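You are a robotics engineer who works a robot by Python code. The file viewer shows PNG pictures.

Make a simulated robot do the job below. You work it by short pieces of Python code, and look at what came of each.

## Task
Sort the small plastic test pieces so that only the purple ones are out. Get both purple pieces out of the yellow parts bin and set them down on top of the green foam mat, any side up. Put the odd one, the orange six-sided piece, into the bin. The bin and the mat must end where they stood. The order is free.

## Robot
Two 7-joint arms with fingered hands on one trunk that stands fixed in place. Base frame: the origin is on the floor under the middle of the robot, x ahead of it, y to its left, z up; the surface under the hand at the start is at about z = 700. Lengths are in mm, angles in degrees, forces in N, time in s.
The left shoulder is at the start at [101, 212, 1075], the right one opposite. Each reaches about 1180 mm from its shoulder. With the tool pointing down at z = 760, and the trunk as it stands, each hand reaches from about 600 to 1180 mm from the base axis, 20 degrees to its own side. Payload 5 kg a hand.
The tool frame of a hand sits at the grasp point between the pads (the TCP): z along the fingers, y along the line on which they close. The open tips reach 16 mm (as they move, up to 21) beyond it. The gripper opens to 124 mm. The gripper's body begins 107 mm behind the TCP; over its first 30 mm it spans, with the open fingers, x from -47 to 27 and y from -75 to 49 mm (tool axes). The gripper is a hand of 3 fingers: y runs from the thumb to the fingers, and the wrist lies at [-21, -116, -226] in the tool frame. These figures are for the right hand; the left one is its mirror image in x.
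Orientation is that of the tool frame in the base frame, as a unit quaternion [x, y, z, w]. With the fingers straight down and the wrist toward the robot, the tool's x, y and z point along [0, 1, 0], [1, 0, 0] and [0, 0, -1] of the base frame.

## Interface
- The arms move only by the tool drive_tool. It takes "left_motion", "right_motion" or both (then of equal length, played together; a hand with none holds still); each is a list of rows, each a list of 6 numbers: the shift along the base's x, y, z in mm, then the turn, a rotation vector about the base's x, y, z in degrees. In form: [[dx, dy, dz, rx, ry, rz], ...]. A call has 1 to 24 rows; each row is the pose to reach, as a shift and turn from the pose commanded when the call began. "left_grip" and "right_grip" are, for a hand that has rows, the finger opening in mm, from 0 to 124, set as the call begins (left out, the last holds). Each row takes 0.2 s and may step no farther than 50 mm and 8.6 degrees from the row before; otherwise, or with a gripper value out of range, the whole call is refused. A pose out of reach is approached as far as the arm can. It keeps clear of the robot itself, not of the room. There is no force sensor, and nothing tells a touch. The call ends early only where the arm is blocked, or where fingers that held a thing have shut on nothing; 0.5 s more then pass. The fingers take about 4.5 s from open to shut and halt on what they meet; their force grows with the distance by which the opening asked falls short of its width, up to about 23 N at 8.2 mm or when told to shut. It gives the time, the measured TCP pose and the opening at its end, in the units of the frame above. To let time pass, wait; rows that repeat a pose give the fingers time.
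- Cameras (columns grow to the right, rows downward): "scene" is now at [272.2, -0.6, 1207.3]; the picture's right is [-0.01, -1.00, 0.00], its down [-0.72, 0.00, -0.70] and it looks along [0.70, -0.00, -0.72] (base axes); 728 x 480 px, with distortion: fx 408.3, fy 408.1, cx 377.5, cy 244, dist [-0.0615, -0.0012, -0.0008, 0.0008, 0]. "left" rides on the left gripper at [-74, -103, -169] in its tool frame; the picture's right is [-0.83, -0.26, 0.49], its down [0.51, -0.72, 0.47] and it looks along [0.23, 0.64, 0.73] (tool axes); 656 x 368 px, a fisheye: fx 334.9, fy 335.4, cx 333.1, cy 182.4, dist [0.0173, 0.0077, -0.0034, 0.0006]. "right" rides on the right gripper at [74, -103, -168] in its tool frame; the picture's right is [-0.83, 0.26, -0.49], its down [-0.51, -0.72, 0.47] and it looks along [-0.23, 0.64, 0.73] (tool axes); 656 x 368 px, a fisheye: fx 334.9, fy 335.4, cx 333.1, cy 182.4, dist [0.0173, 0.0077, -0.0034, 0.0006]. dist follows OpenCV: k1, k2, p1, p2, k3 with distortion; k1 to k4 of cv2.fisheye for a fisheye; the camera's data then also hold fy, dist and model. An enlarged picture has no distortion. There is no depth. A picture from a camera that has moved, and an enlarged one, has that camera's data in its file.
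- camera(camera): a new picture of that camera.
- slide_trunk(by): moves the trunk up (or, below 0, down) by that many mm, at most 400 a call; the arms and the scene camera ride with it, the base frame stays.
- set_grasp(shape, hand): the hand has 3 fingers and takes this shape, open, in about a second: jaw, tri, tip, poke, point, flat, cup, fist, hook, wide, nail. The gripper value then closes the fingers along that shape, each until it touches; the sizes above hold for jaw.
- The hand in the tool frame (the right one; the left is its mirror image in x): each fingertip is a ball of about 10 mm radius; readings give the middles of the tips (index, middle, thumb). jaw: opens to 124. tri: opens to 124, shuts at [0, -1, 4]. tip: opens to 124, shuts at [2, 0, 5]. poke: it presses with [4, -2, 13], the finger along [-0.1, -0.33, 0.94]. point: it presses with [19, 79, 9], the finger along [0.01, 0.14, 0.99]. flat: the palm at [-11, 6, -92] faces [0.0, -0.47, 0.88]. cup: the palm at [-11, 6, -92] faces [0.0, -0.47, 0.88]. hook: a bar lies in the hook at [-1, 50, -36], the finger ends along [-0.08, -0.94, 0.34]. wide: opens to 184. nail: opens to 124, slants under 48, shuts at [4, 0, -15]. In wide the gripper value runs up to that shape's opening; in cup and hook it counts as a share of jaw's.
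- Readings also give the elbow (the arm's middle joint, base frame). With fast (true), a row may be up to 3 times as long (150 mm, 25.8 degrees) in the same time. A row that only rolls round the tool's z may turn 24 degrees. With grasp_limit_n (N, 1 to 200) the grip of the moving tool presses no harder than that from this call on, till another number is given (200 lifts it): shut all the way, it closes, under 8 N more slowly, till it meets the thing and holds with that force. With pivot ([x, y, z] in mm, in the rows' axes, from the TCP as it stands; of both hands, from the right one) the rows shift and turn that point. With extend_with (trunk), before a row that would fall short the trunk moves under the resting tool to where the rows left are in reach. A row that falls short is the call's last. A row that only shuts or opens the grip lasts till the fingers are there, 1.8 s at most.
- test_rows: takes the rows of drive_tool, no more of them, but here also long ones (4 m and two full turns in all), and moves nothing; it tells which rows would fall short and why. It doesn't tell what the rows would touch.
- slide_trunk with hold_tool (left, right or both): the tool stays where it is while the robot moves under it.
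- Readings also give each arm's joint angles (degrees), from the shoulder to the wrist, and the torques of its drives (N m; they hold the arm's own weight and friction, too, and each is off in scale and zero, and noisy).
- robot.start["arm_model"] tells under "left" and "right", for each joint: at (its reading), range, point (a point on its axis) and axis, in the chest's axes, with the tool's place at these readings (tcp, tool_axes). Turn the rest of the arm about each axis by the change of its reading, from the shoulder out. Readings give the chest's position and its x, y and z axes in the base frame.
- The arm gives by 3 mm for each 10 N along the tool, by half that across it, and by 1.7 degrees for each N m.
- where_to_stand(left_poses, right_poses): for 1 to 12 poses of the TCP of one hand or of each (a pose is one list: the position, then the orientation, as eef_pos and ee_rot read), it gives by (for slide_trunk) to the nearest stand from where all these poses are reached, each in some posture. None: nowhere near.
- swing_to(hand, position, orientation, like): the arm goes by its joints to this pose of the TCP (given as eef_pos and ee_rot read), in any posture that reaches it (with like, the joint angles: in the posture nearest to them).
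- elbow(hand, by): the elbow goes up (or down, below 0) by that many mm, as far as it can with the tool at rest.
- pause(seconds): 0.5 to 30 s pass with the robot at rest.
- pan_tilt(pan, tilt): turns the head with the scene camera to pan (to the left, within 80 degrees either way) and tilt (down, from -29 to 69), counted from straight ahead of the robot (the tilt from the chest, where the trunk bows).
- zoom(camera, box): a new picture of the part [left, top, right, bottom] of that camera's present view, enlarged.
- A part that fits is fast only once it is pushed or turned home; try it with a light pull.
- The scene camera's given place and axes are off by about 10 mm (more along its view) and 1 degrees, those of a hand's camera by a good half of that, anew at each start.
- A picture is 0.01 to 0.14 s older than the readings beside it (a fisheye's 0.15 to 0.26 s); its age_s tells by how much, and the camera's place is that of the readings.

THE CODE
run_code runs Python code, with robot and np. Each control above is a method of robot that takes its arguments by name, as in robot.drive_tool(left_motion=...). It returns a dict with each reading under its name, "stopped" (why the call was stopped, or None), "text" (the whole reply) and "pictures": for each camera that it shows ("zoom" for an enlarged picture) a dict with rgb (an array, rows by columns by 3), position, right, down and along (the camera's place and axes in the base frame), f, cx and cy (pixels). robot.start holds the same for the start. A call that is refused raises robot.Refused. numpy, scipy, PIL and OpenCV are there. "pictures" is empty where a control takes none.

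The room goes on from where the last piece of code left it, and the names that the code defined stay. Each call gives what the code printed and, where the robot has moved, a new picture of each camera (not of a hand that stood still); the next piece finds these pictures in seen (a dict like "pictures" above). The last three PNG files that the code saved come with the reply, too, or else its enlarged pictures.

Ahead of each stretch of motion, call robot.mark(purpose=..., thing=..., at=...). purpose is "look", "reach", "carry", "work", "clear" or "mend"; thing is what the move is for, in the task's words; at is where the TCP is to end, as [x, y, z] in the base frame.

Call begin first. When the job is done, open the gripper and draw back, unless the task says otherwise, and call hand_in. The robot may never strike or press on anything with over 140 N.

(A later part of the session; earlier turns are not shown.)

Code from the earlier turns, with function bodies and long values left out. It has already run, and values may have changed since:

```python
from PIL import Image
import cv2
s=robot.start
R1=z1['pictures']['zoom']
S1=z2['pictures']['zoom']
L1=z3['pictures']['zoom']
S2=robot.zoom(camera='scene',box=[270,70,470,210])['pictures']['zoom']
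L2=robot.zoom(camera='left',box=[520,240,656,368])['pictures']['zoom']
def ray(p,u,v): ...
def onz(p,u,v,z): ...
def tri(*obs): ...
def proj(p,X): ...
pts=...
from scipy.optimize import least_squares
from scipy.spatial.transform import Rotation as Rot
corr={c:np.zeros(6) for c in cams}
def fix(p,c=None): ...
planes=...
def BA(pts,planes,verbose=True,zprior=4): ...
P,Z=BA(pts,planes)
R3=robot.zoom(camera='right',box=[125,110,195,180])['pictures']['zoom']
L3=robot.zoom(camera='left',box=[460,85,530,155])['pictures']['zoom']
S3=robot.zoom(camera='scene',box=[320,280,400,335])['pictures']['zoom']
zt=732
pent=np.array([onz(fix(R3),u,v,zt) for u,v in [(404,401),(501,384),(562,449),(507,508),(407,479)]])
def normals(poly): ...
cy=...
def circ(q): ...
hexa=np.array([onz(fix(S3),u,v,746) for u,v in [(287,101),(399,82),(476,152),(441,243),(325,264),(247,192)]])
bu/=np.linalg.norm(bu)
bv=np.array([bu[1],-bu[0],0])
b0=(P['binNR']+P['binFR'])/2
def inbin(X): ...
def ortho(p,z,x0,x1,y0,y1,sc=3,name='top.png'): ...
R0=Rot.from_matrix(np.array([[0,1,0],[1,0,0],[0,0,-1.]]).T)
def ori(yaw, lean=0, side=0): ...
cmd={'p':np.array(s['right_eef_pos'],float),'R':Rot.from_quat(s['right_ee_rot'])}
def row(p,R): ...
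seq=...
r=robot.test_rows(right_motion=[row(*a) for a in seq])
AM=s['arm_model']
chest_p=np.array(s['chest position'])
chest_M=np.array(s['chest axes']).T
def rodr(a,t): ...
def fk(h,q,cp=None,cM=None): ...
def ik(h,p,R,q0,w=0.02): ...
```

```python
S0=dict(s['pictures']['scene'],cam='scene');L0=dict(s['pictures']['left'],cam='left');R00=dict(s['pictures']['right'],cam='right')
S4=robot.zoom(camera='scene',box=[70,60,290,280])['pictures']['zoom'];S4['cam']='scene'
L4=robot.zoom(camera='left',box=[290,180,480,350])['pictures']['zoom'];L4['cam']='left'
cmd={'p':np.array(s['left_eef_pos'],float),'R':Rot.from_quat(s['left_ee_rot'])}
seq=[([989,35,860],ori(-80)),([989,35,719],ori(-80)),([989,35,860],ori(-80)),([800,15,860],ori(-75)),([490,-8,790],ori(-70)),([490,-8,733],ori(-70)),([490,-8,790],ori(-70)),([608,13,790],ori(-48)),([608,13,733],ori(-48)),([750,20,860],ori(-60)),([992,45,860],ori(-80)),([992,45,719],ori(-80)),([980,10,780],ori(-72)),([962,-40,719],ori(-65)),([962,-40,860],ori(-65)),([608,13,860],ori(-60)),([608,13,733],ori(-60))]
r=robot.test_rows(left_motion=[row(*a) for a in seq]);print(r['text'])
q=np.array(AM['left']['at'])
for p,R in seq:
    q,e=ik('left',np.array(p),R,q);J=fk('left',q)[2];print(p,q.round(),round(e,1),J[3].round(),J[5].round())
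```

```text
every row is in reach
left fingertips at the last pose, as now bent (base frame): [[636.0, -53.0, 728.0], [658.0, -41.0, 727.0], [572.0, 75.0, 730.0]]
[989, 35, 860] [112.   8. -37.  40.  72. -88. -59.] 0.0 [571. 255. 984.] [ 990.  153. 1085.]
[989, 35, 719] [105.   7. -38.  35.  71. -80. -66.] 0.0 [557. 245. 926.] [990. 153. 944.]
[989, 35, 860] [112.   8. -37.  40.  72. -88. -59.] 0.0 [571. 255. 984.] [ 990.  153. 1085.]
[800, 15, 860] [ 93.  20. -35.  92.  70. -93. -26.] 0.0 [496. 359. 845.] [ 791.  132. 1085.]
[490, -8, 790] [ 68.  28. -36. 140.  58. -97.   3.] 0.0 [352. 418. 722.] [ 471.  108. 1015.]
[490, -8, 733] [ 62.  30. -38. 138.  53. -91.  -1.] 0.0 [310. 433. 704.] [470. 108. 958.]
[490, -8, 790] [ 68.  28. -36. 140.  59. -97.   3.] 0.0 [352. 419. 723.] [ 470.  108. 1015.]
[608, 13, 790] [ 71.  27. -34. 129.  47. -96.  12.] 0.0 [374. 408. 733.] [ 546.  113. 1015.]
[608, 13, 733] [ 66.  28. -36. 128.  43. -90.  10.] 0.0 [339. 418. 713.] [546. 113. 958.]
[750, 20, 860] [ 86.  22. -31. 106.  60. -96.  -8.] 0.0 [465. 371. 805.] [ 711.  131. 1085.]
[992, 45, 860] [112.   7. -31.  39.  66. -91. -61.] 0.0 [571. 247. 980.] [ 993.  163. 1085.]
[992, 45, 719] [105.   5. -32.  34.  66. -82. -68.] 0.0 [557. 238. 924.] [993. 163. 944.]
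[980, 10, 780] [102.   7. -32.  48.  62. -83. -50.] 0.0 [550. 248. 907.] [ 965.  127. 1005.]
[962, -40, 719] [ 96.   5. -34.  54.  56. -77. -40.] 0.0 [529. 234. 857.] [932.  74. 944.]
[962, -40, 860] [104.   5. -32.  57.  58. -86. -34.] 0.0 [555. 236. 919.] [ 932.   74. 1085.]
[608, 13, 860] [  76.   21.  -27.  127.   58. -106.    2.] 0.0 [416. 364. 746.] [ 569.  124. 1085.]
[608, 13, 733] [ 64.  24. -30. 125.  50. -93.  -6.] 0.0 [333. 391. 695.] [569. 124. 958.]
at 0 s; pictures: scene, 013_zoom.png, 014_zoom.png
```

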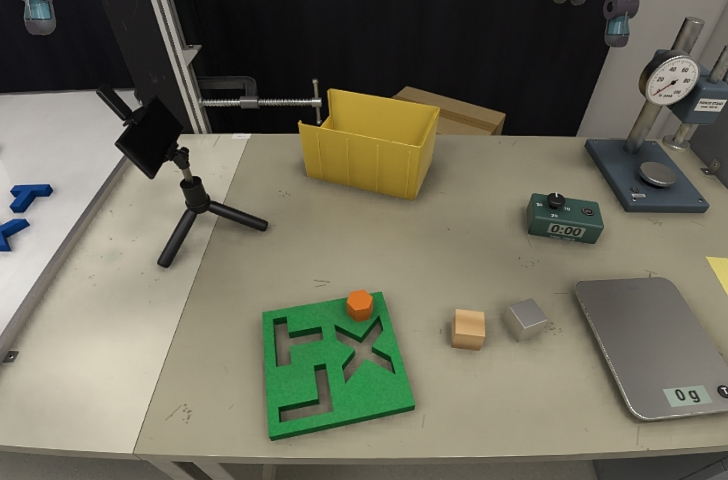

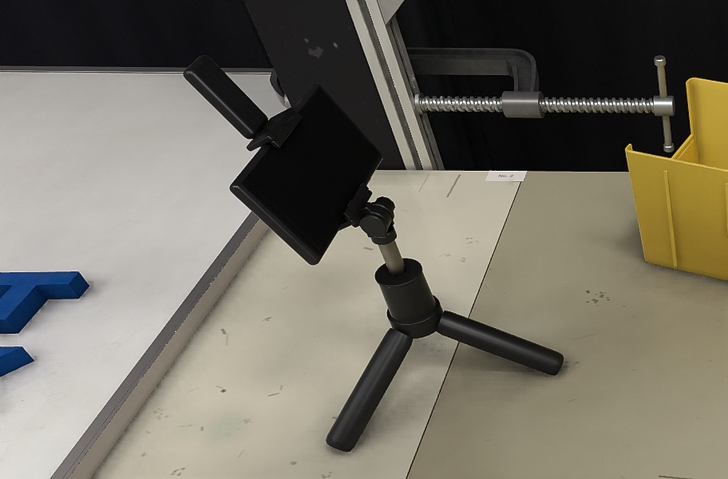

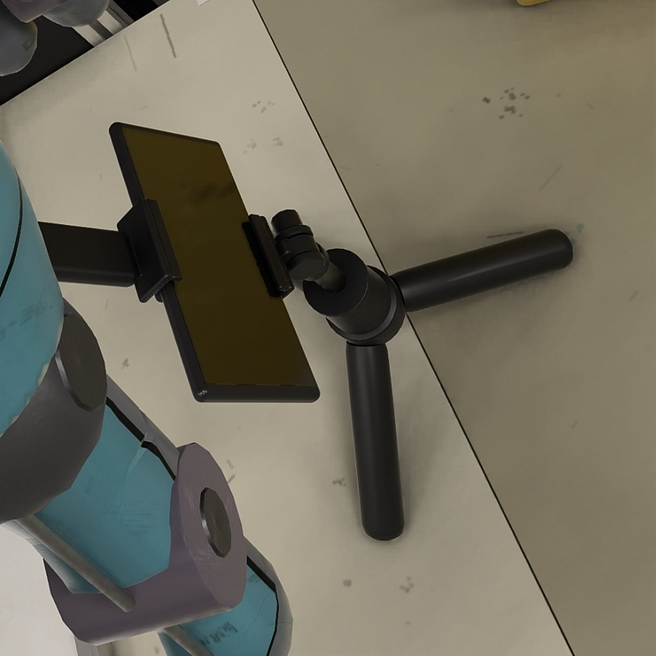

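```python
for a,b in [((232,186),(200,395)),((314,264),(318,397)),((319,86),(116,124)),((382,158),(219,143)),((378,212),(298,248))]:
    print(tri((fix(S4),*a),(fix(L4),*b)))
print('table edge',[onz(fix(S0),u,v,700).round() for u,v in [(5,445),(135,453),(400,457),(720,448)]])
print('gauge',onz(fix(S0),632,148,720),tri((fix(S0),668,80),(fix(R00),460,270)))
cmd={'p':np.array(s['right_eef_pos'],float),'R':Rot.from_quat(s['right_ee_rot'])}
seq=[([989,35,860],ori(30)),([989,35,719],ori(30)),([989,35,860],ori(30)),([800,15,860],ori(40)),([490,-8,790],ori(55)),([490,-8,733],ori(55)),([490,-8,790],ori(55)),([608,13,790],ori(12)),([608,13,733],ori(12)),([750,20,860],ori(20)),([992,45,860],ori(30)),([992,45,719],ori(30)),([980,10,780],ori(28)),([962,-40,719],ori(26)),([962,-40,860],ori(26)),([608,13,860],ori(26)),([608,13,733],ori(26))]
r=robot.test_rows(right_motion=[row(*a) for a in seq]);print(r['text'])
q=np.array(AM['right']['at'])
for p,R in seq:
    q,e=ik('right',np.array(p),R,q);J=fk('right',q)[2];print(p,q.round(),round(e,1),J[3].round(),J[5].round())
for yaw in (25,30,35,40):
    print(yaw,robot.test_rows(right_motion=[row([989,35,860],ori(yaw)),row([989,35,719],ori(yaw))])['text'].split('\n')[0])
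```

```text
(array([730.9, 331.5, 920.4]), [0.2, 0.2])
(array([730.3, 304.4, 861.7]), [0.1, 0.1])
(array([865.8, 330. , 918.3]), [0.6, 0.6])
(array([865.3, 303. , 860.9]), [0.4, 0.4])
(array([797. , 286.8, 857. ]), [1.1, 1.1])
table edge [array([418., 447., 700.]), array([418., 277., 700.]), array([417., -36., 700.]), array([ 412., -431.,  700.])]
gauge [1033.8231497  -582.43900199  720.        ] (array([ 921.3, -507.5,  930.2]), [7.7, 7.7])
every row is in reach
right fingertips at the last pose, as now bent (base frame): [[669.0, 52.0, 730.0], [681.0, 30.0, 729.0], [544.0, -19.0, 732.0]]
[989, 35, 860] [ 112.   15.  -60.   65. -123.   70. -167.] 0.0 [ 562. -306.  975.] [ 899.  -41. 1086.]
[989, 35, 719] [ 104.   15.  -63.   62. -127.   61. -168.] 0.0 [ 543. -302.  908.] [899. -41. 945.]
[989, 35, 860] [ 112.   15.  -60.   65. -123.   70. -167.] 0.0 [ 562. -306.  975.] [ 899.  -41. 1086.]
[800, 15, 860] [ 105.   31.  -59.  102. -120.   77. -158.] 0.0 [ 506. -429.  932.] [ 725.  -76. 1086.]
[490, -8, 790] [  91.   46.  -63.  144. -125.   78. -147.] 0.0 [ 399. -535.  881.] [ 441. -115. 1016.]
[490, -8, 733] [  85.   47.  -66.  142. -132.   73. -149.] 0.0 [ 374. -541.  856.] [ 441. -115.  959.]
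[490, -8, 790] [  91.   46.  -63.  144. -125.   78. -147.] 0.0 [ 399. -535.  882.] [ 441. -115. 1016.]
[608, 13, 790] [  92.   32.  -63.  132. -145.  101. -114.] 0.0 [ 459. -442.  852.] [ 499.  -32. 1016.]
[608, 13, 733] [  88.   34.  -67.  130. -151.   96. -114.] 0.0 [ 437. -451.  828.] [499. -32. 959.]
[750, 20, 860] [ 101.   29.  -58.  112. -134.   91. -133.] 0.0 [ 502. -418.  907.] [ 649.  -40. 1086.]
[992, 45, 860] [ 111.   13.  -56.   63. -126.   72. -169.] 0.0 [ 563. -288.  964.] [ 902.  -31. 1086.]
[992, 45, 719] [ 103.   12.  -59.   61. -129.   62. -170.] 0.0 [ 542. -285.  898.] [902. -31. 945.]
[980, 10, 780] [ 104.   17.  -57.   68. -129.   68. -166.] 0.0 [ 541. -324.  916.] [ 888.  -63. 1006.]
[962, -40, 719] [  99.   22.  -57.   73. -130.   65. -165.] 0.0 [ 512. -367.  881.] [ 867. -110.  945.]
[962, -40, 860] [ 107.   23.  -55.   75. -126.   75. -164.] 0.0 [ 536. -369.  945.] [ 867. -110. 1086.]
[608, 13, 860] [  96.   33.  -56.  132. -132.   98. -128.] 0.0 [ 472. -447.  879.] [ 513.  -57. 1086.]
[608, 13, 733] [  86.   36.  -63.  130. -145.   87. -129.] 0.0 [ 419. -468.  822.] [513. -57. 959.]
25 every row is in reach
30 every row is in reach
35 every row is in reach
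40 right hand would fall short: row 1, 2 (row 1: joint 7 at its end (1 is at the shoulder); short by 18.0 mm and 2.0 degrees; another posture of the arm reaches the last pose; with extend_with the robot looks for a place from which the rows are in reach)
at 0 s; pictures: scene
```

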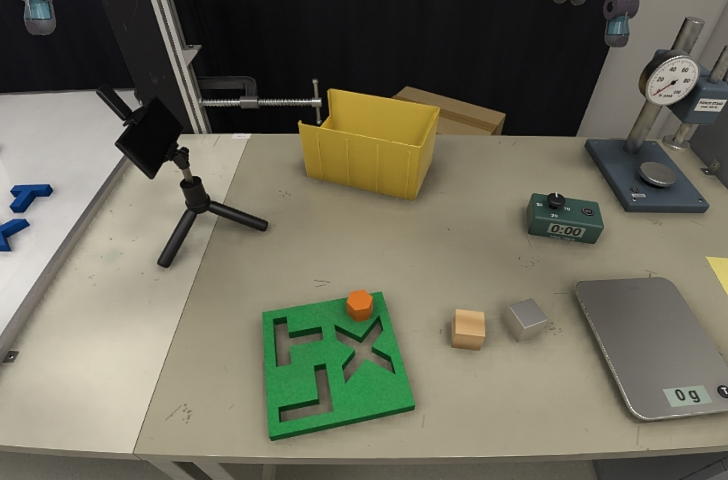

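```python
from scipy.spatial.transform import Slerp
cmd={'p':np.array(s['right_eef_pos'],float),'R':Rot.from_quat(s['right_ee_rot'])}
def plan(wps,R,n,blend=40,rot_span=(0,1)):
    W=[cmd['p']]+[np.array(w,float) for w in wps];C=[W[0]]
    for i in range(1,len(W)-1):
        a,b,c=W[i-1],W[i],W[i+1];bl=blend[i-1] if np.ndim(blend) else blend
        la,lc=np.linalg.norm(a-b),np.linalg.norm(c-b)
        p0=b+(a-b)/la*min(bl,la*(.9 if i==1 else .5));p2=b+(c-b)/lc*min(bl,lc*(.9 if i==len(W)-2 else .5))
        C+=[(1-t)**2*p0+2*t*(1-t)*b+t*t*p2 for t in np.linspace(0,1,20)]
    C=np.array(C+[W[-1]]);L=np.r_[0,np.cumsum(np.linalg.norm(np.diff(C,axis=0),axis=1))]
    sl=Slerp([0,1],Rot.concatenate([cmd['R'],R]));out=[]
    for k in range(1,n+1):
        f=(1-np.cos(np.pi*k/n))/2
        g=np.clip((f-rot_span[0])/(rot_span[1]-rot_span[0]),0,1)
        out.append((np.array([np.interp(f*L[-1],L,C[:,j]) for j in range(3)]),sl(g)))
    return out
def run(path,**kw):
    global last
    r=robot.drive_tool(right_motion=[row(*a) for a in path],**kw);last=r
    if r['stopped'] is None: cmd['p'],cmd['R']=np.array(path[-1][0],float),path[-1][1]
    else: cmd['p'],cmd['R']=np.array(r['right_eef_pos'],float),Rot.from_quat(r['right_ee_rot']);print(r['text'])
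    print('stopped',r['stopped'],{k:r[k] for k in r if k.startswith('right') or k in('clock','chest position')})
    return r
robot.mark(purpose='reach',thing='purple cylinder in the yellow bin',at=[989,35,720])
r=run(plan([[989,35,865]],ori(30),14),right_grip=56)
```

```text
stopped None {'clock': 3.1, 'right_eef_pos': [989.9, 34.1, 865.9], 'right_ee_rot': [0.499, 0.866, -0.002, 0.001], 'right_finger_gap': 56.6, 'right_shape': 'jaw', 'right_fingertips': [[7.9, 37.9, 5.4], [-15.3, 37.3, 5.0], [0.8, -38.7, 2.4]], 'right_joint angles': [113.1, 14.9, -60.7, 64.3, -121.9, 70.4, -167.5], 'right_joint torques': [56.73, -2.04, 12.18, 5.82, -0.28, -1.16, -0.01], 'right_elbow': [561.1, -304.4, 983.4], "right joints allow a turn about the tool's z of": [110.0, 0.0], 'chest position': [86.2, -0.6, 1087.2]}
at 3 s; pictures: scene, right
```

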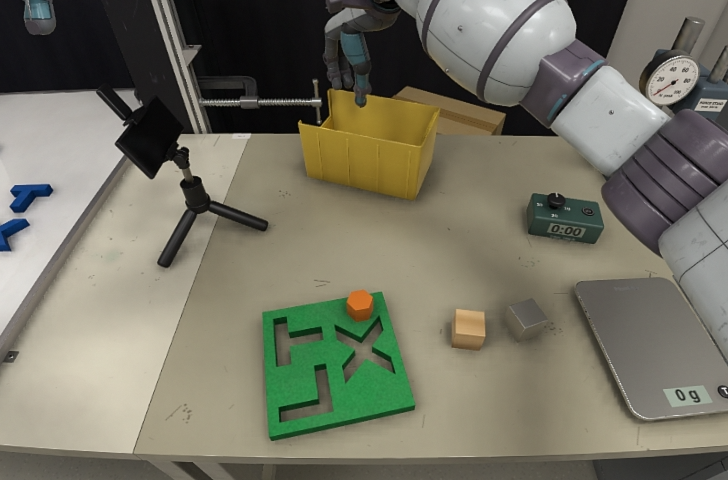

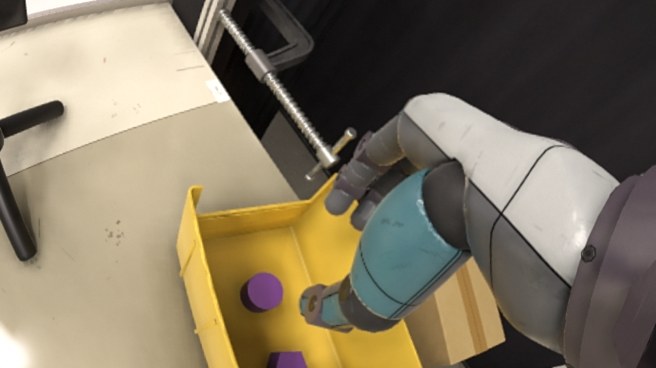

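```python
R5=dict(seen['right'],cam='right');S5=dict(seen['scene'],cam='scene');hov=last
def Zm(cam,box):
    p=robot.zoom(camera=cam,box=box)['pictures']['zoom'];p['cam']=cam;return p
R6=Zm('right',[160,120,408,368]);S6=Zm('scene',[280,0,480,132]);L6=Zm('left',[420,0,620,180])
```

```text
at 3 s; pictures: 025_zoom.png, 026_zoom.png, 027_zoom.png
```

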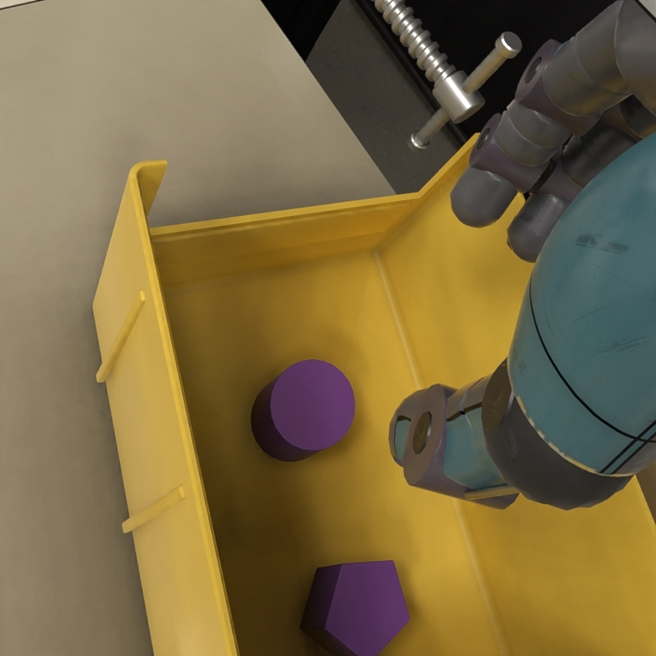

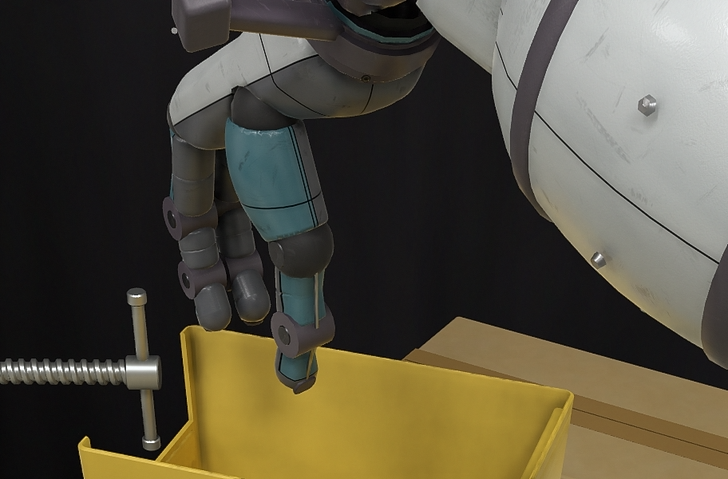

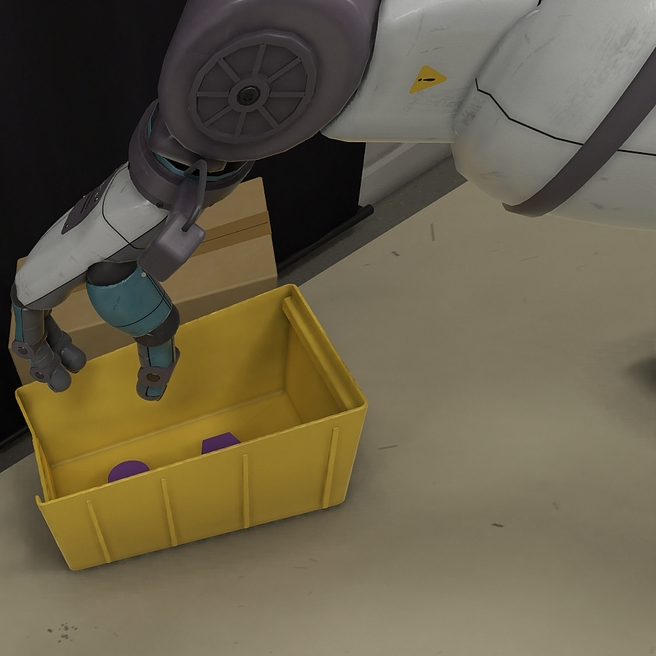

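```python
pts['cyl']=[(R3,246,203),(R6,313,405)]
pts['p1']=[(R3,501,384),(L3,427,267),(R6,392,560)]
pts['p2']=[(R3,562,449),(L3,522,237),(R6,410,618)]
pts['p0']=[(R3,404,401),(R6,340,564)]
pts['p4']=[(R3,407,479),(R6,324,626)]
pts['rib1'].append((R6,142,294));pts['clampT'].append((R6,510,43))
planes['tops']=['p0','p1','p2','p4']
P,Z=BA(pts,planes)
Rt=Rot.from_quat(hov['right_ee_rot']);pt=np.array(hov['right_eef_pos'])
F={'thumbIP':[(R6,423,431),(S6,283,335),(L6,152,378)],
'thumbMCP':[(S6,301,250),(L6,160,328)],
'thumbCMC':[(S6,262,122),(L6,114,277)],
'idxPIP':[(R6,535,66),(S6,171,219),(L6,22,351)],
'idxDIP':[(R6,484,137),(S6,185,280),(L6,38,375)],
'idxTip':[(R6,477,201),(S6,214,314),(L6,59,381)],
'midTip':[(R6,533,238),(S6,253,306),(L6,76,362)],
'idxMCP':[(S6,195,120),(L6,33,292)],
'midPIP':[(S6,236,212),(L6,52,335)],
'thumbTip':[(S6,297,375),(L6,150,390)]}
for k,o in F.items():
    X,e=tri(*[(fix(p),u,v) for p,u,v in o]);print(k,'tool',Rt.inv().apply(X-pt).round(1),'bin',inbin(X),e)
print(inbin(pt))
```

```text
cost 9.048396553350853 {'scene': array([ 2.84, -0.22, -5.65, -0.73,  0.42, -0.4 ]), 'left': array([-1.46,  3.96, -2.81, -0.11,  0.05,  0.35]), 'right': array([  1.09,   1.58, -13.4 ,   0.45,  -0.2 ,  -0.41])} {'mat': np.float64(714.1), 'table': np.float64(697.3), 'rim': np.float64(821.4), 'tops': np.float64(728.3)}
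matFR [640.4 -17.4 714.1] [0.2, 0.3, 0.2]
matFL [601.5 156.8 714.2] [0.0, 0.0]
orange [602.7  14.6 744.9] [0.1, 0.1, 0.2]
Xv [561.2  12.7 714.1] [0.1, 0.1, 0.1]
Xtl [581.9  50.8 714.2] [0.2, 0.5, 0.7]
Xbr [506.5 -33.6 714.2] [0.2, 0.4, 0.5]
Lbr [458.   43.9 714.2] [0.0, 0.0]
scr1 [674.6  90.  697.2] [0.5, 0.4, 0.4]
scr2 [671.5  64.6 697.3] [0.0, 0.3, 0.3]
binNR [866.3 -85.5 821.3] [0.2, 0.6, 0.4]
binFR [1003.5 -132.7  821.4] [0.3, 0.3, 0.2]
binFL [1078.3   86.6  821.4] [0.2, 0.2, 0.3]
binNL [942.5 132.5 821.4] [0.5, 0.4, 0.5]
binNRb [870.2 -83.1 697.9] [0.5, 0.5, 0.9]
binNLb [944.  129.4 697.7] [0.3, 0.6, 0.7]
clampT [1131.2  122.9  817.3] [0.1, 1.3, 0.9, 0.7]
scr3 [ 895.8 -141.8  697.2] [0.6, 0.6, 0.1]
rib1 [928.4  98.5 808.7] [0.1, 0.2, 0.2, 0.3]
rib4 [870.3 -67.4 808.3] [0.1, 0.1, 0.1]
cyl [986.3  37.9 731.2] [0.0, 0.0]
p1 [979.6 -32.3 728.4] [0.2, 0.3, 0.2]
p2 [972.7 -53.3 728.3] [0.6, 0.3, 0.4]
p0 [961.5 -18.7 728.4] [0.1, 0.1]
p4 [944.  -31.2 728.3] [0.3, 0.3]
thumbIP tool [ 15.4 -48.2 -19.1] bin [127.4 -40.5 885.1] [1.0, 1.7, 0.7]
thumbMCP tool [  9.3 -56.1 -62.6] bin [117.6 -41.1 928.6] [1.1, 1.1]
thumbCMC tool [  17.9  -36.6 -113.7] bin [138.2 -35.  979.6] [0.2, 0.2]
idxPIP tool [ 25.5  54.6 -41.3] bin [212.   18.8 907. ] [1.0, 1.6, 1.0]
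idxDIP tool [ 22.3  49.9 -10. ] bin [206.3  18.2 875.7] [0.7, 1.6, 1.1]
idxTip tool [11.2 40.2  7.5] bin [191.6  20.3 858.3] [1.0, 1.5, 1.1]
midTip tool [-11.7  37.7   7.2] bin [174.8  36.  858.7] [1.1, 1.7, 0.7]
idxMCP tool [ 18.6  31.  -95.8] bin [189.9   8.5 961.6] [1.7, 1.7]
midPIP tool [ -0.1  39.  -41.6] bin [183.6  28.  907.4] [3.9, 3.9]
thumbTip tool [  2.5 -35.9  11. ] bin [128.2 -22.7 855. ] [0.8, 0.8]
[153.9   2.6 865.9]
at 3 s; pictures: none, as the robot has not moved
```

```python
robot.mark(purpose='reach',thing='purple cylinder in the yellow bin',at=[986.5,38,723])
r=run(plan([[986.5,38,835],[986.5,38,722.5]],ori(30),8,blend=20))
R7=Zm('right',[230,130,430,368])
```

```text
stopped None {'clock': 5.1, 'right_eef_pos': [986.7, 36.9, 723.0], 'right_ee_rot': [0.499, 0.866, -0.002, 0.002], 'right_finger_gap': 56.6, 'right_shape': 'jaw', 'right_fingertips': [[7.9, 37.9, 5.4], [-15.3, 37.3, 5.0], [0.8, -38.7, 2.4]], 'right_joint angles': [104.6, 14.8, -63.6, 62.5, -126.2, 60.6, -167.7], 'right_joint torques': [56.32, -3.67, 11.85, 6.3, -0.36, -1.24, -0.04], 'right_elbow': [542.5, -302.8, 911.8], "right joints allow a turn about the tool's z of": [100.0, 0.0], 'chest position': [85.4, 0.1, 1086.4]}
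at 5 s; pictures: scene, right, 029_zoom.png
```

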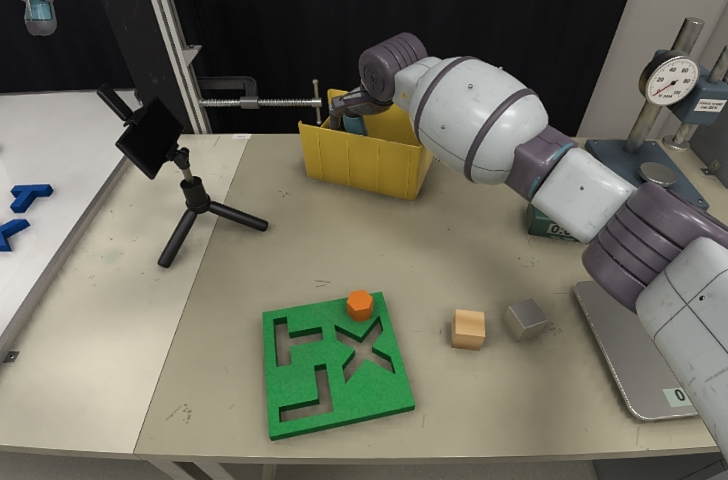

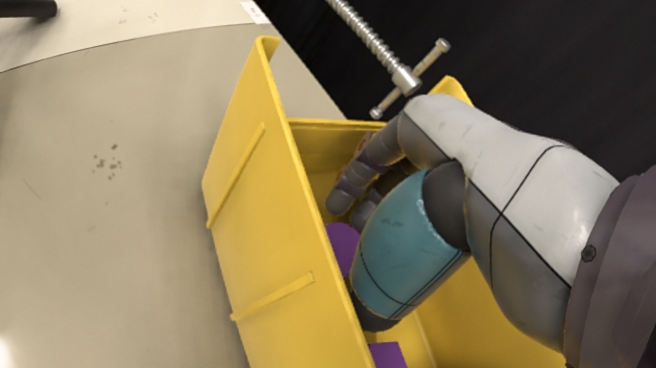

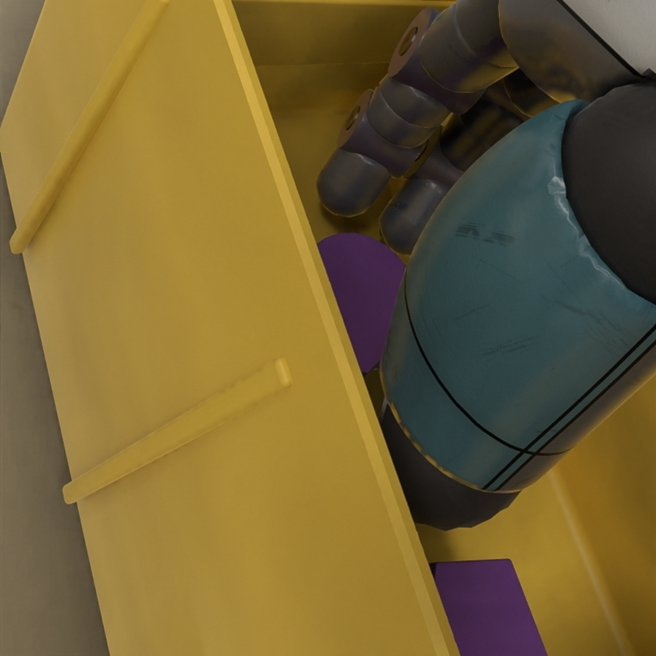

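```python
pts['p1'].append((R7,510,559))
R8=dict(seen['right'],cam='right')
pts['rib1'].append((R8,262,126));pts['clampT'].append((R8,443,45))
pts['rib2']=[(S2,288,240),(R1,254,350),(L1,246,437),(R6,182,490),(R7,281,367)]
P,Z=BA(pts,planes)
ce=np.array([onz(fix(R7),u,v,Z['tops']) for u,v in [(319,243),(350,232),(385,243),(405,263),(366,373),(380,362)]]);print(circ(ce))
r=run([(cmd['p'],cmd['R'])],right_grip=0,grasp_limit_n=10)
R9=Zm('right',[230,130,430,368])
```

```text
cost 17.610966523924045 {'scene': array([ 0.28, -0.47, -6.43, -0.91,  0.62, -0.37]), 'left': array([-2.72,  5.47, -1.94, -0.07,  0.2 ,  0.38]), 'right': array([  0.14,  -0.99, -13.72,   0.04,  -0.08,  -0.5 ])} {'mat': np.float64(712.5), 'table': np.float64(694.8), 'rim': np.float64(818.5), 'tops': np.float64(725.7)}
matFR [639.4 -16.9 712.4] [0.2, 0.3, 0.2]
matFL [600.8 157.8 712.5] [0.0, 0.0]
orange [601.8  15.3 743.2] [0.2, 0.2, 0.4]
Xv [560.1  13.4 712.4] [0.1, 0.0, 0.2]
Xtl [581.   51.7 712.5] [0.3, 0.6, 0.8]
Xbr [505.1 -32.8 712.5] [0.1, 0.6, 0.6]
Lbr [456.8  45.  712.5] [0.0, 0.0]
scr1 [674.1  90.6 694.8] [0.5, 0.3, 0.4]
scr2 [671.   65.1 694.9] [0.1, 0.4, 0.3]
binNR [866.8 -85.9 818.5] [0.1, 0.3, 0.3]
binFR [1004.3 -133.6  818.5] [0.4, 0.3, 0.2]
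binFL [1079.3   86.2  818.5] [0.1, 0.5, 0.6]
binNL [943.4 132.7 818.5] [0.6, 0.5, 0.5]
binNRb [870.1 -83.7 695. ] [0.4, 0.5, 0.8]
binNLb [944.9 129.3 693.8] [0.2, 0.8, 0.9]
clampT [1136.2  123.1  811.9] [0.1, 0.4, 1.1, 1.9, 1.0]
scr3 [ 895.4 -142.6  694.7] [0.7, 0.7, 0.2]
rib1 [929.2  99.2 805.5] [0.3, 0.6, 0.3, 1.0, 0.3]
rib4 [870.5 -67.7 806. ] [0.2, 0.1, 0.2]
cyl [988.   37.9 726.2] [0.1, 0.1]
p1 [979.6 -33.8 725.8] [0.3, 0.8, 1.0, 1.6]
p2 [973.1 -54.2 725.7] [0.9, 0.3, 0.6]
p0 [961.8 -19.4 725.7] [0.0, 0.0]
p4 [944.2 -32.  725.7] [0.3, 0.3]
rib2 [909.7  43.  805.5] [0.3, 0.1, 0.3, 0.7, 0.6]
(array([988.57142378,  36.93605218]), np.float64(18.758462617599506))
stopped None {'clock': 7.0, 'right_eef_pos': [986.7, 37.0, 723.4], 'right_ee_rot': [0.499, 0.867, 0.0, 0.002], 'right_finger_gap': 30.6, 'right_shape': 'jaw', 'right_fingertips': [[9.0, 22.8, 4.9], [-16.0, 23.0, 5.5], [0.8, -27.8, 3.0]], 'right_joint angles': [104.6, 14.8, -63.6, 62.5, -126.2, 60.6, -167.6], 'right_joint torques': [55.85, -2.01, 13.35, 7.5, -0.14, -1.13, -0.03], 'right_elbow': [542.5, -302.8, 911.8], "right joints allow a turn about the tool's z of": [100.0, 0.0], 'chest position': [85.4, 0.1, 1086.4]}
at 7 s; pictures: scene, right, 032_zoom.png
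```

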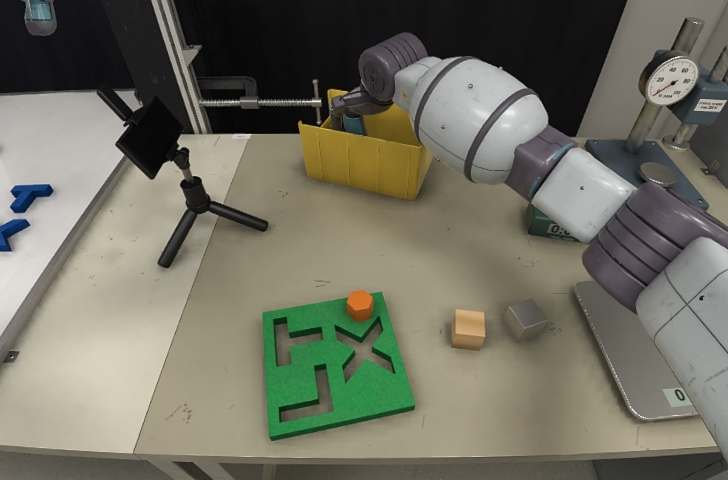

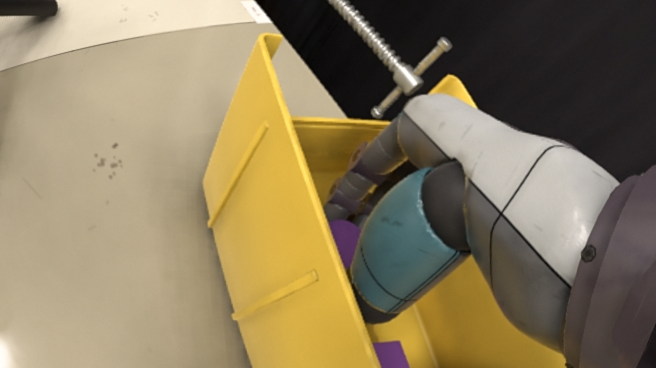

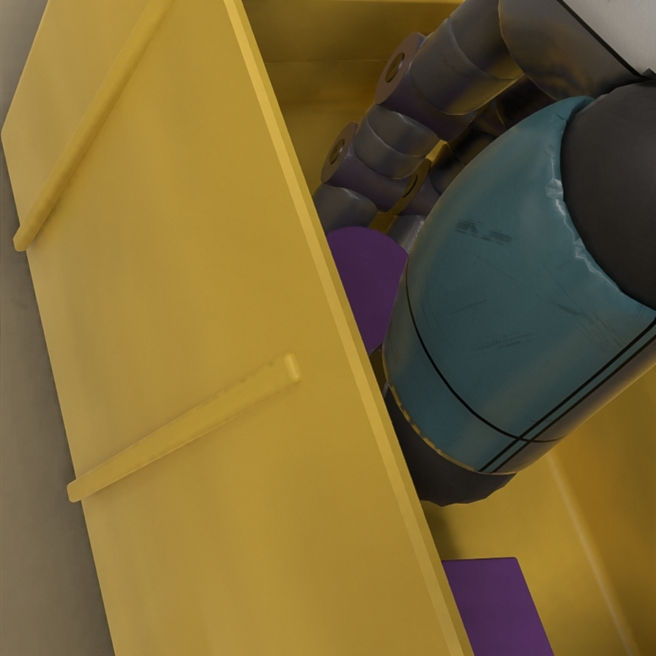

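```python
path=plan([[986.5,38,885],[850,26,880],[488,-7,800],[488,-7,765]],ori(50),24,blend=[35,60,25],rot_span=(.3,.95))
t=robot.test_rows(right_motion=[row(*a) for a in path])['text'];print(t)
print(max(np.linalg.norm(path[i+1][0]-path[i][0]) for i in range(23)))
if t.startswith('every row'):
    robot.mark(purpose='carry',thing='purple cylinder to the green foam mat',at=[488,-7,738])
    r=run(path)
    S10=Zm('scene',[280,320,460,440]);R10=Zm('right',[180,120,428,368])
```

```text
right hand would fall short: row 22 (row 22: joint 4 at its end (1 is at the shoulder); short by 8.0 mm and 0.0 degrees; another posture of the arm reaches the last pose; with extend_with the robot looks for a place from which the rows are in reach)
right fingertips at the last pose, as now bent (base frame): [[497.0, 16.0, 761.0], [516.0, 0.0, 761.0], [471.0, -29.0, 763.0]]
44.741340907414184
at 7 s; pictures: scene
```

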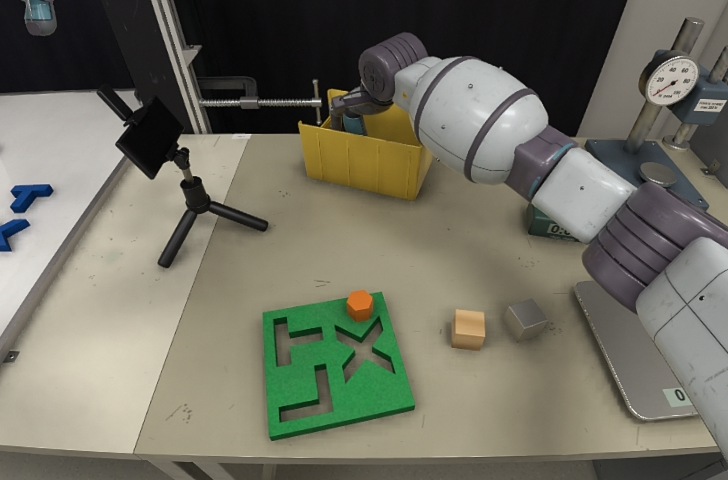

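```python
path=plan([[986.5,38,885],[850,26,880],[500,-7,795],[488,-7,765]],ori(60),24,blend=[35,60,25],rot_span=(.3,.95))
t=robot.test_rows(right_motion=[row(*a) for a in path])['text'];print(t)
t2=robot.test_rows(right_motion=[row(*a) for a in path[1:]]+[row([482,-7,736],ori(60))])['text'];print(t2)
if t.startswith('every row') and t2.startswith('every row'):
    robot.mark(purpose='carry',thing='purple cylinder to the green foam mat',at=[488,-7,738])
    r=run(path)
    S10=Zm('scene',[280,320,460,440]);R10=Zm('right',[180,120,428,368])
```

```text
every row is in reach
right fingertips at the last pose, as now bent (base frame): [[492.0, 17.0, 761.0], [514.0, 4.0, 761.0], [475.0, -32.0, 763.0]]
every row is in reach
right fingertips at the last pose, as now bent (base frame): [[486.0, 17.0, 732.0], [508.0, 4.0, 732.0], [469.0, -32.0, 734.0]]
stopped None {'clock': 12.1, 'right_eef_pos': [487.9, -7.3, 766.5], 'right_ee_rot': [0.258, 0.966, 0.0, -0.001], 'right_finger_gap': 27.7, 'right_shape': 'jaw', 'right_fingertips': [[9.0, 22.8, 4.9], [-15.3, 22.1, 5.3], [1.0, -27.5, 4.0]], 'right_joint angles': [87.9, 46.9, -63.0, 141.8, -124.4, 74.0, -154.5], 'right_joint torques': [29.71, 3.59, 10.48, 4.4, -0.42, -1.29, -0.05], 'right_elbow': [387.4, -539.6, 871.9], "right joints allow a turn about the tool's z of": [10.0, -10.0], 'chest position': [85.4, 0.1, 1086.7]}
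at 12 s; pictures: scene, right, 039_zoom.png, 040_zoom.png
```

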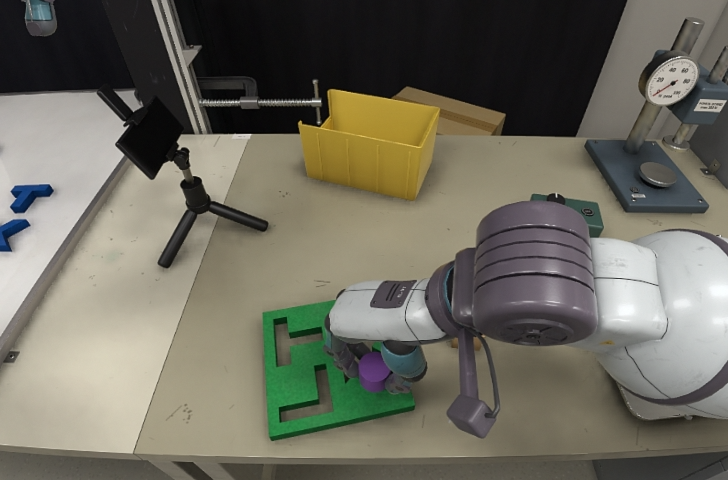

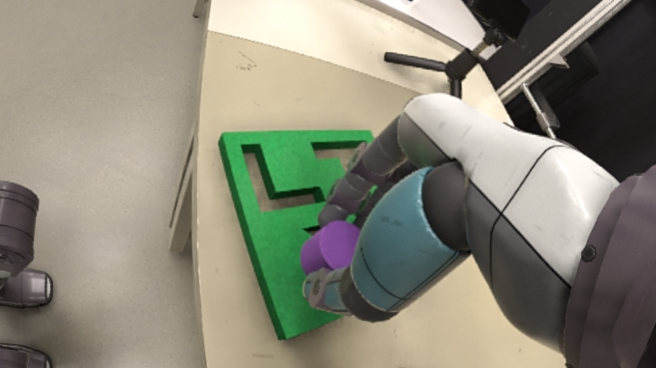

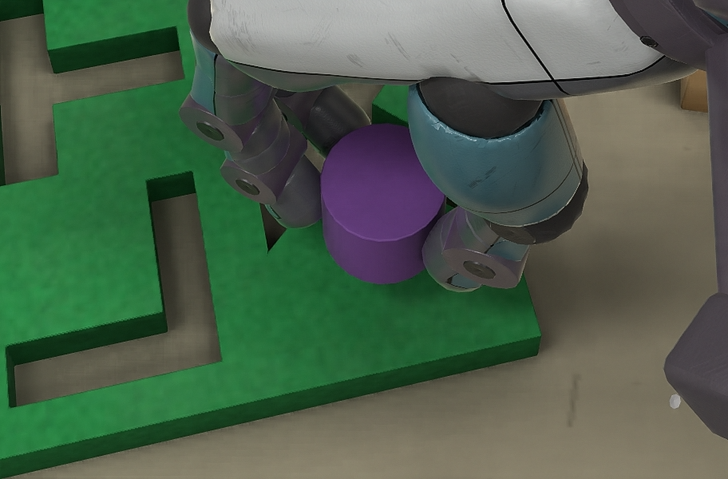

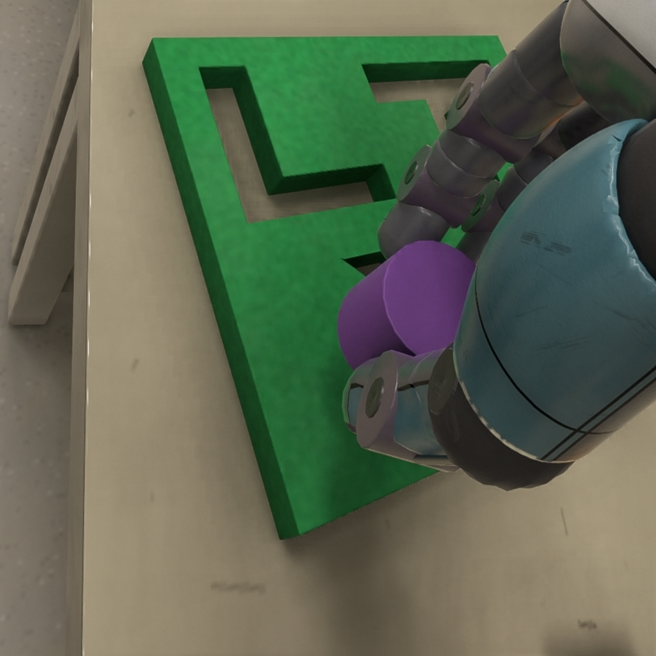

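```python
pts['Lbr']+=[(R10,247,223),(S10,222,360)];pts['matFL'].append((R10,498,36))
pts['matNL']=[(S1,178,441),(R10,152,38)];pts['matNR']=[(S1,562,353),(R10,298,535),(S10,540,337)]
pts['Xbl']=[(S1,380,297),(R10,342,259),(S10,269,252),(L2,478,456)];pts['Llb']=[(S1,207,401),(R10,199,67),(S10,9,407),(L2,412,635)]
planes['mat']+=['matNL','matNR','Xbl','Llb']
P,Z=BA(pts,planes)
eS=[(321,183),(385,124),(380,240),(340,142),(337,222),(425,227),(443,200)];eR=[(384,295),(425,240),(396,255),(415,355),(394,330),(465,256)]
for z in (768,770,772,774,776):
    print(z,circ(np.array([onz(fix(S10),u,v,z) for u,v in eS])),circ(np.array([onz(fix(R10),u,v,z) for u,v in eR])))
```

```text
cost 18.80499963991283 {'scene': array([ 1.37, -0.37, -5.77, -0.85,  0.5 , -0.52]), 'left': array([-3.16,  5.55, -0.92, -0.09,  0.11,  0.23]), 'right': array([  0.47,  -1.99, -12.11,   0.22,  -0.13,  -0.65])} {'mat': np.float64(710.6), 'table': np.float64(693.3), 'rim': np.float64(817.8), 'tops': np.float64(724.7)}
matFR [641.5 -16.9 710.5] [0.1, 0.3, 0.2]
matFL [602.4 157.7 710.6] [0.5, 0.4, 0.6]
orange [603.7  15.3 741.5] [0.2, 0.2, 0.3]
Xv [561.9  13.3 710.6] [0.1, 0.0, 0.1]
Xtl [582.7  51.6 710.6] [0.2, 0.6, 0.8]
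Xbr [506.9 -33.3 710.7] [0.1, 0.6, 0.6]
Lbr [458.1  44.7 710.7] [0.1, 0.1, 0.2, 0.1]
scr1 [675.8  91.  693.3] [0.4, 0.4, 0.4]
scr2 [672.8  65.4 693.3] [0.1, 0.3, 0.3]
binNR [869.1 -85.1 817.8] [0.1, 0.3, 0.3]
binFR [1007.2 -132.5  817.8] [0.3, 0.2, 0.2]
binFL [1081.5   87.9  817.8] [0.1, 0.5, 0.6]
binNL [945.1 134.  817.8] [0.6, 0.5, 0.5]
binNRb [872.8 -83.  693.8] [0.4, 0.5, 0.8]
binNLb [946.8 130.7 692.8] [0.2, 0.8, 0.9]
clampT [1137.9  125.1  811.6] [0.2, 0.5, 1.2, 2.0, 0.9]
scr3 [ 898.6 -142.1  693.2] [0.6, 0.6, 0.2]
rib1 [931.1 100.5 804.7] [0.4, 0.6, 0.3, 1.0, 0.3]
rib4 [872.9 -66.9 805. ] [0.1, 0.1, 0.1]
cyl [990.4  39.3 725.1] [0.1, 0.1]
p1 [982.2 -32.5 724.8] [0.3, 0.7, 1.1, 1.7]
p2 [975.8 -53.  724.7] [0.8, 0.2, 0.6]
p0 [964.4 -18.1 724.7] [0.0, 0.0]
p4 [946.8 -30.8 724.7] [0.3, 0.3]
rib2 [911.8  44.1 804.6] [0.3, 0.1, 0.3, 0.7, 0.6]
matNL [427.  119.  710.6] [0.1, 0.1]
matNR [465.6 -56.1 710.6] [0.3, 0.1, 0.3]
Xbl [493.5  31.8 710.7] [0.1, 0.2, 0.2, 0.1]
Llb [444.2 108.8 710.7] [0.1, 0.1, 0.2, 0.2]
768 (array([489.8045649 ,  -5.68592757]), np.float64(18.776118488779606)) (array([493.3482878 ,  -3.79016346]), np.float64(19.256492835436685))
770 (array([488.80764229,  -5.66909582]), np.float64(18.691673615965513)) (array([491.93900782,  -4.44505227]), np.float64(19.040068021714262))
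772 (array([487.81071967,  -5.65226408]), np.float64(18.6072287431616)) (array([490.52972784,  -5.09994109]), np.float64(18.823643207972427))
774 (array([486.81379706,  -5.63543234]), np.float64(18.522783870353866)) (array([489.12044787,  -5.7548299 ]), np.float64(18.60721839423396))
776 (array([485.81687444,  -5.61860059]), np.float64(18.43833899754068)) (array([487.71116789,  -6.40971871]), np.float64(18.39079358050452))
at 12 s; pictures: none, as the robot has not moved
```

```python
robot.mark(purpose='carry',thing='purple cylinder to the green foam mat',at=[485.5,-7,735.5])
r=run(plan([[485.5,-7,735.5]],ori(60),5))
S11=Zm('scene',[280,320,460,440]);R11=Zm('right',[180,120,428,368])
```

```text
stopped None {'clock': 13.4, 'right_eef_pos': [486.9, -8.5, 737.1], 'right_ee_rot': [0.258, 0.966, 0.0, -0.001], 'right_finger_gap': 27.7, 'right_shape': 'jaw', 'right_fingertips': [[9.0, 22.8, 4.9], [-15.3, 22.1, 5.3], [1.0, -27.5, 4.0]], 'right_joint angles': [85.1, 47.4, -64.7, 140.9, -128.0, 71.8, -155.6], 'right_joint torques': [29.39, 5.6, 11.92, 5.12, -0.54, -0.98, 0.13], 'right_elbow': [370.9, -543.2, 854.8], "right joints allow a turn about the tool's z of": [10.0, -10.0], 'chest position': [85.4, 0.1, 1086.7]}
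at 13 s; pictures: scene, right, 043_zoom.png, 044_zoom.png
```

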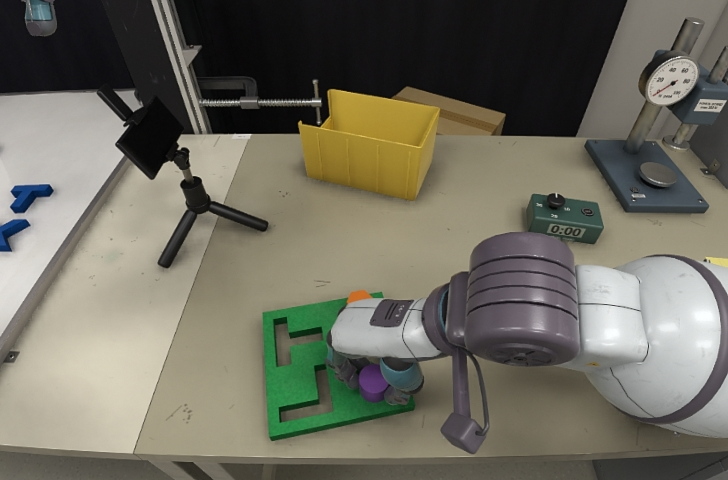

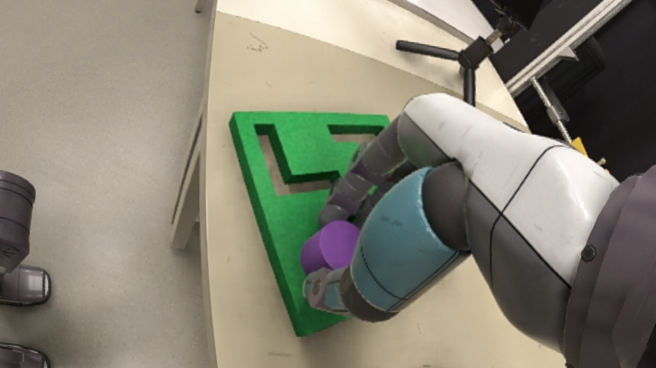

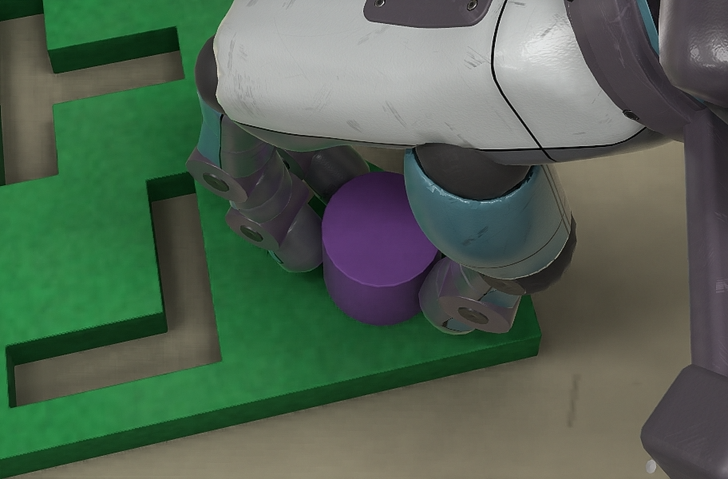

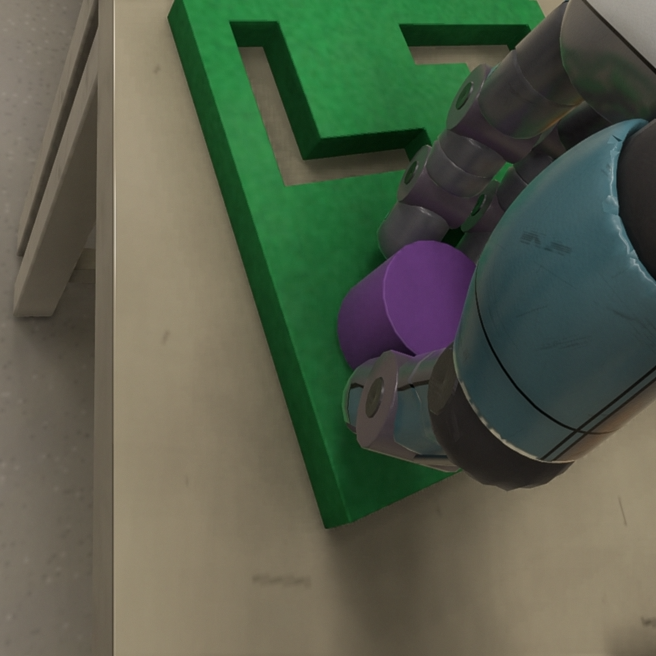

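```python
pts['Lbr'].append((R11,285,186));pts['Llb'].append((R11,229,21));pts['matNR'].append((R11,348,524))
P,Z=BA(pts,planes,verbose=False);print(Z,corr)
bS=[(327,285),(340,308),(360,321),(380,325),(400,322),(417,312)];bR=[(337,325),(341,303),(352,288),(342,350),(354,369)]
tS=[(322,229),(380,172),(380,286),(340,189),(337,266),(420,274)]
def cfix(q,r=18.7):
    return least_squares(lambda c:np.linalg.norm(q[:,:2]-c,axis=1)-r,[487,-7]).x.round(1)
for z in (708,710,712,714,716,718):
    print(z,cfix(np.array([onz(fix(S11),u,v,z) for u,v in bS])),cfix(np.array([onz(fix(R11),u,v,z) for u,v in bR])),'top',z+30,cfix(np.array([onz(fix(S11),u,v,z+30) for u,v in tS])),cfix(np.array([onz(fix(R11),u,v,z+30) for u,v in eR])))
Rt=Rot.from_quat(last['right_ee_rot']);pt=np.array(last['right_eef_pos'])
for k,o in {'thumbIP':[(S11,473,314),(R11,375,397)],'idxDIP':[(S11,252,232),(R11,411,174)],'idxPIP':[(S11,216,184),(R11,464,95)],'idxTip':[(S11,298,245),(R11,405,236)]}.items():
    X,e=tri(*[(fix(p),u,v) for p,u,v in o]);print(k,Rt.inv().apply(X-pt).round(1),e)
```

```text
{'mat': np.float64(711.2579339515295), 'table': np.float64(693.8145047146353), 'rim': np.float64(818.1638562515268), 'tops': np.float64(725.1435766614901)} {'scene': array([ 1.87598543, -0.91851645, -5.8904212 , -0.88406867,  0.44903228, -0.60950625]), 'left': array([-2.94491061,  6.00252865, -1.29780191, -0.12089716,  0.07783476,  0.13971143]), 'right': array([ -0.08962351,  -2.30762324, -12.68078763,   0.2464334 ,  -0.09665556,  -0.72649445])}
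708 [489.2  -5.7] [491.7  -4.7] top 738 [489.2  -5.7] [492.1  -4.5]
710 [488.4  -5.7] [490.7  -5.2] top 740 [488.3  -5.8] [490.9  -5.3]
712 [487.7  -5.7] [489.7  -5.8] top 742 [487.4  -5.8] [489.7  -6.1]
714 [486.9  -5.7] [488.7  -6.4] top 744 [486.5  -5.9] [488.5  -6.9]
716 [486.1  -5.7] [487.7  -7. ] top 746 [485.6  -5.9] [487.3  -7.8]
718 [485.3  -5.7] [486.7  -7.6] top 748 [484.7  -6. ] [486.1  -8.6]
thumbIP [ 14.4 -36.3 -16.5] [0.9, 0.9]
idxDIP [22.  36.8 -6.2] [0.9, 0.9]
idxPIP [ 26.3  44.4 -38.6] [1.2, 1.2]
idxTip [12.3 26.3  8.9] [1.4, 1.4]
at 13 s; pictures: none, as the robot has not moved
```

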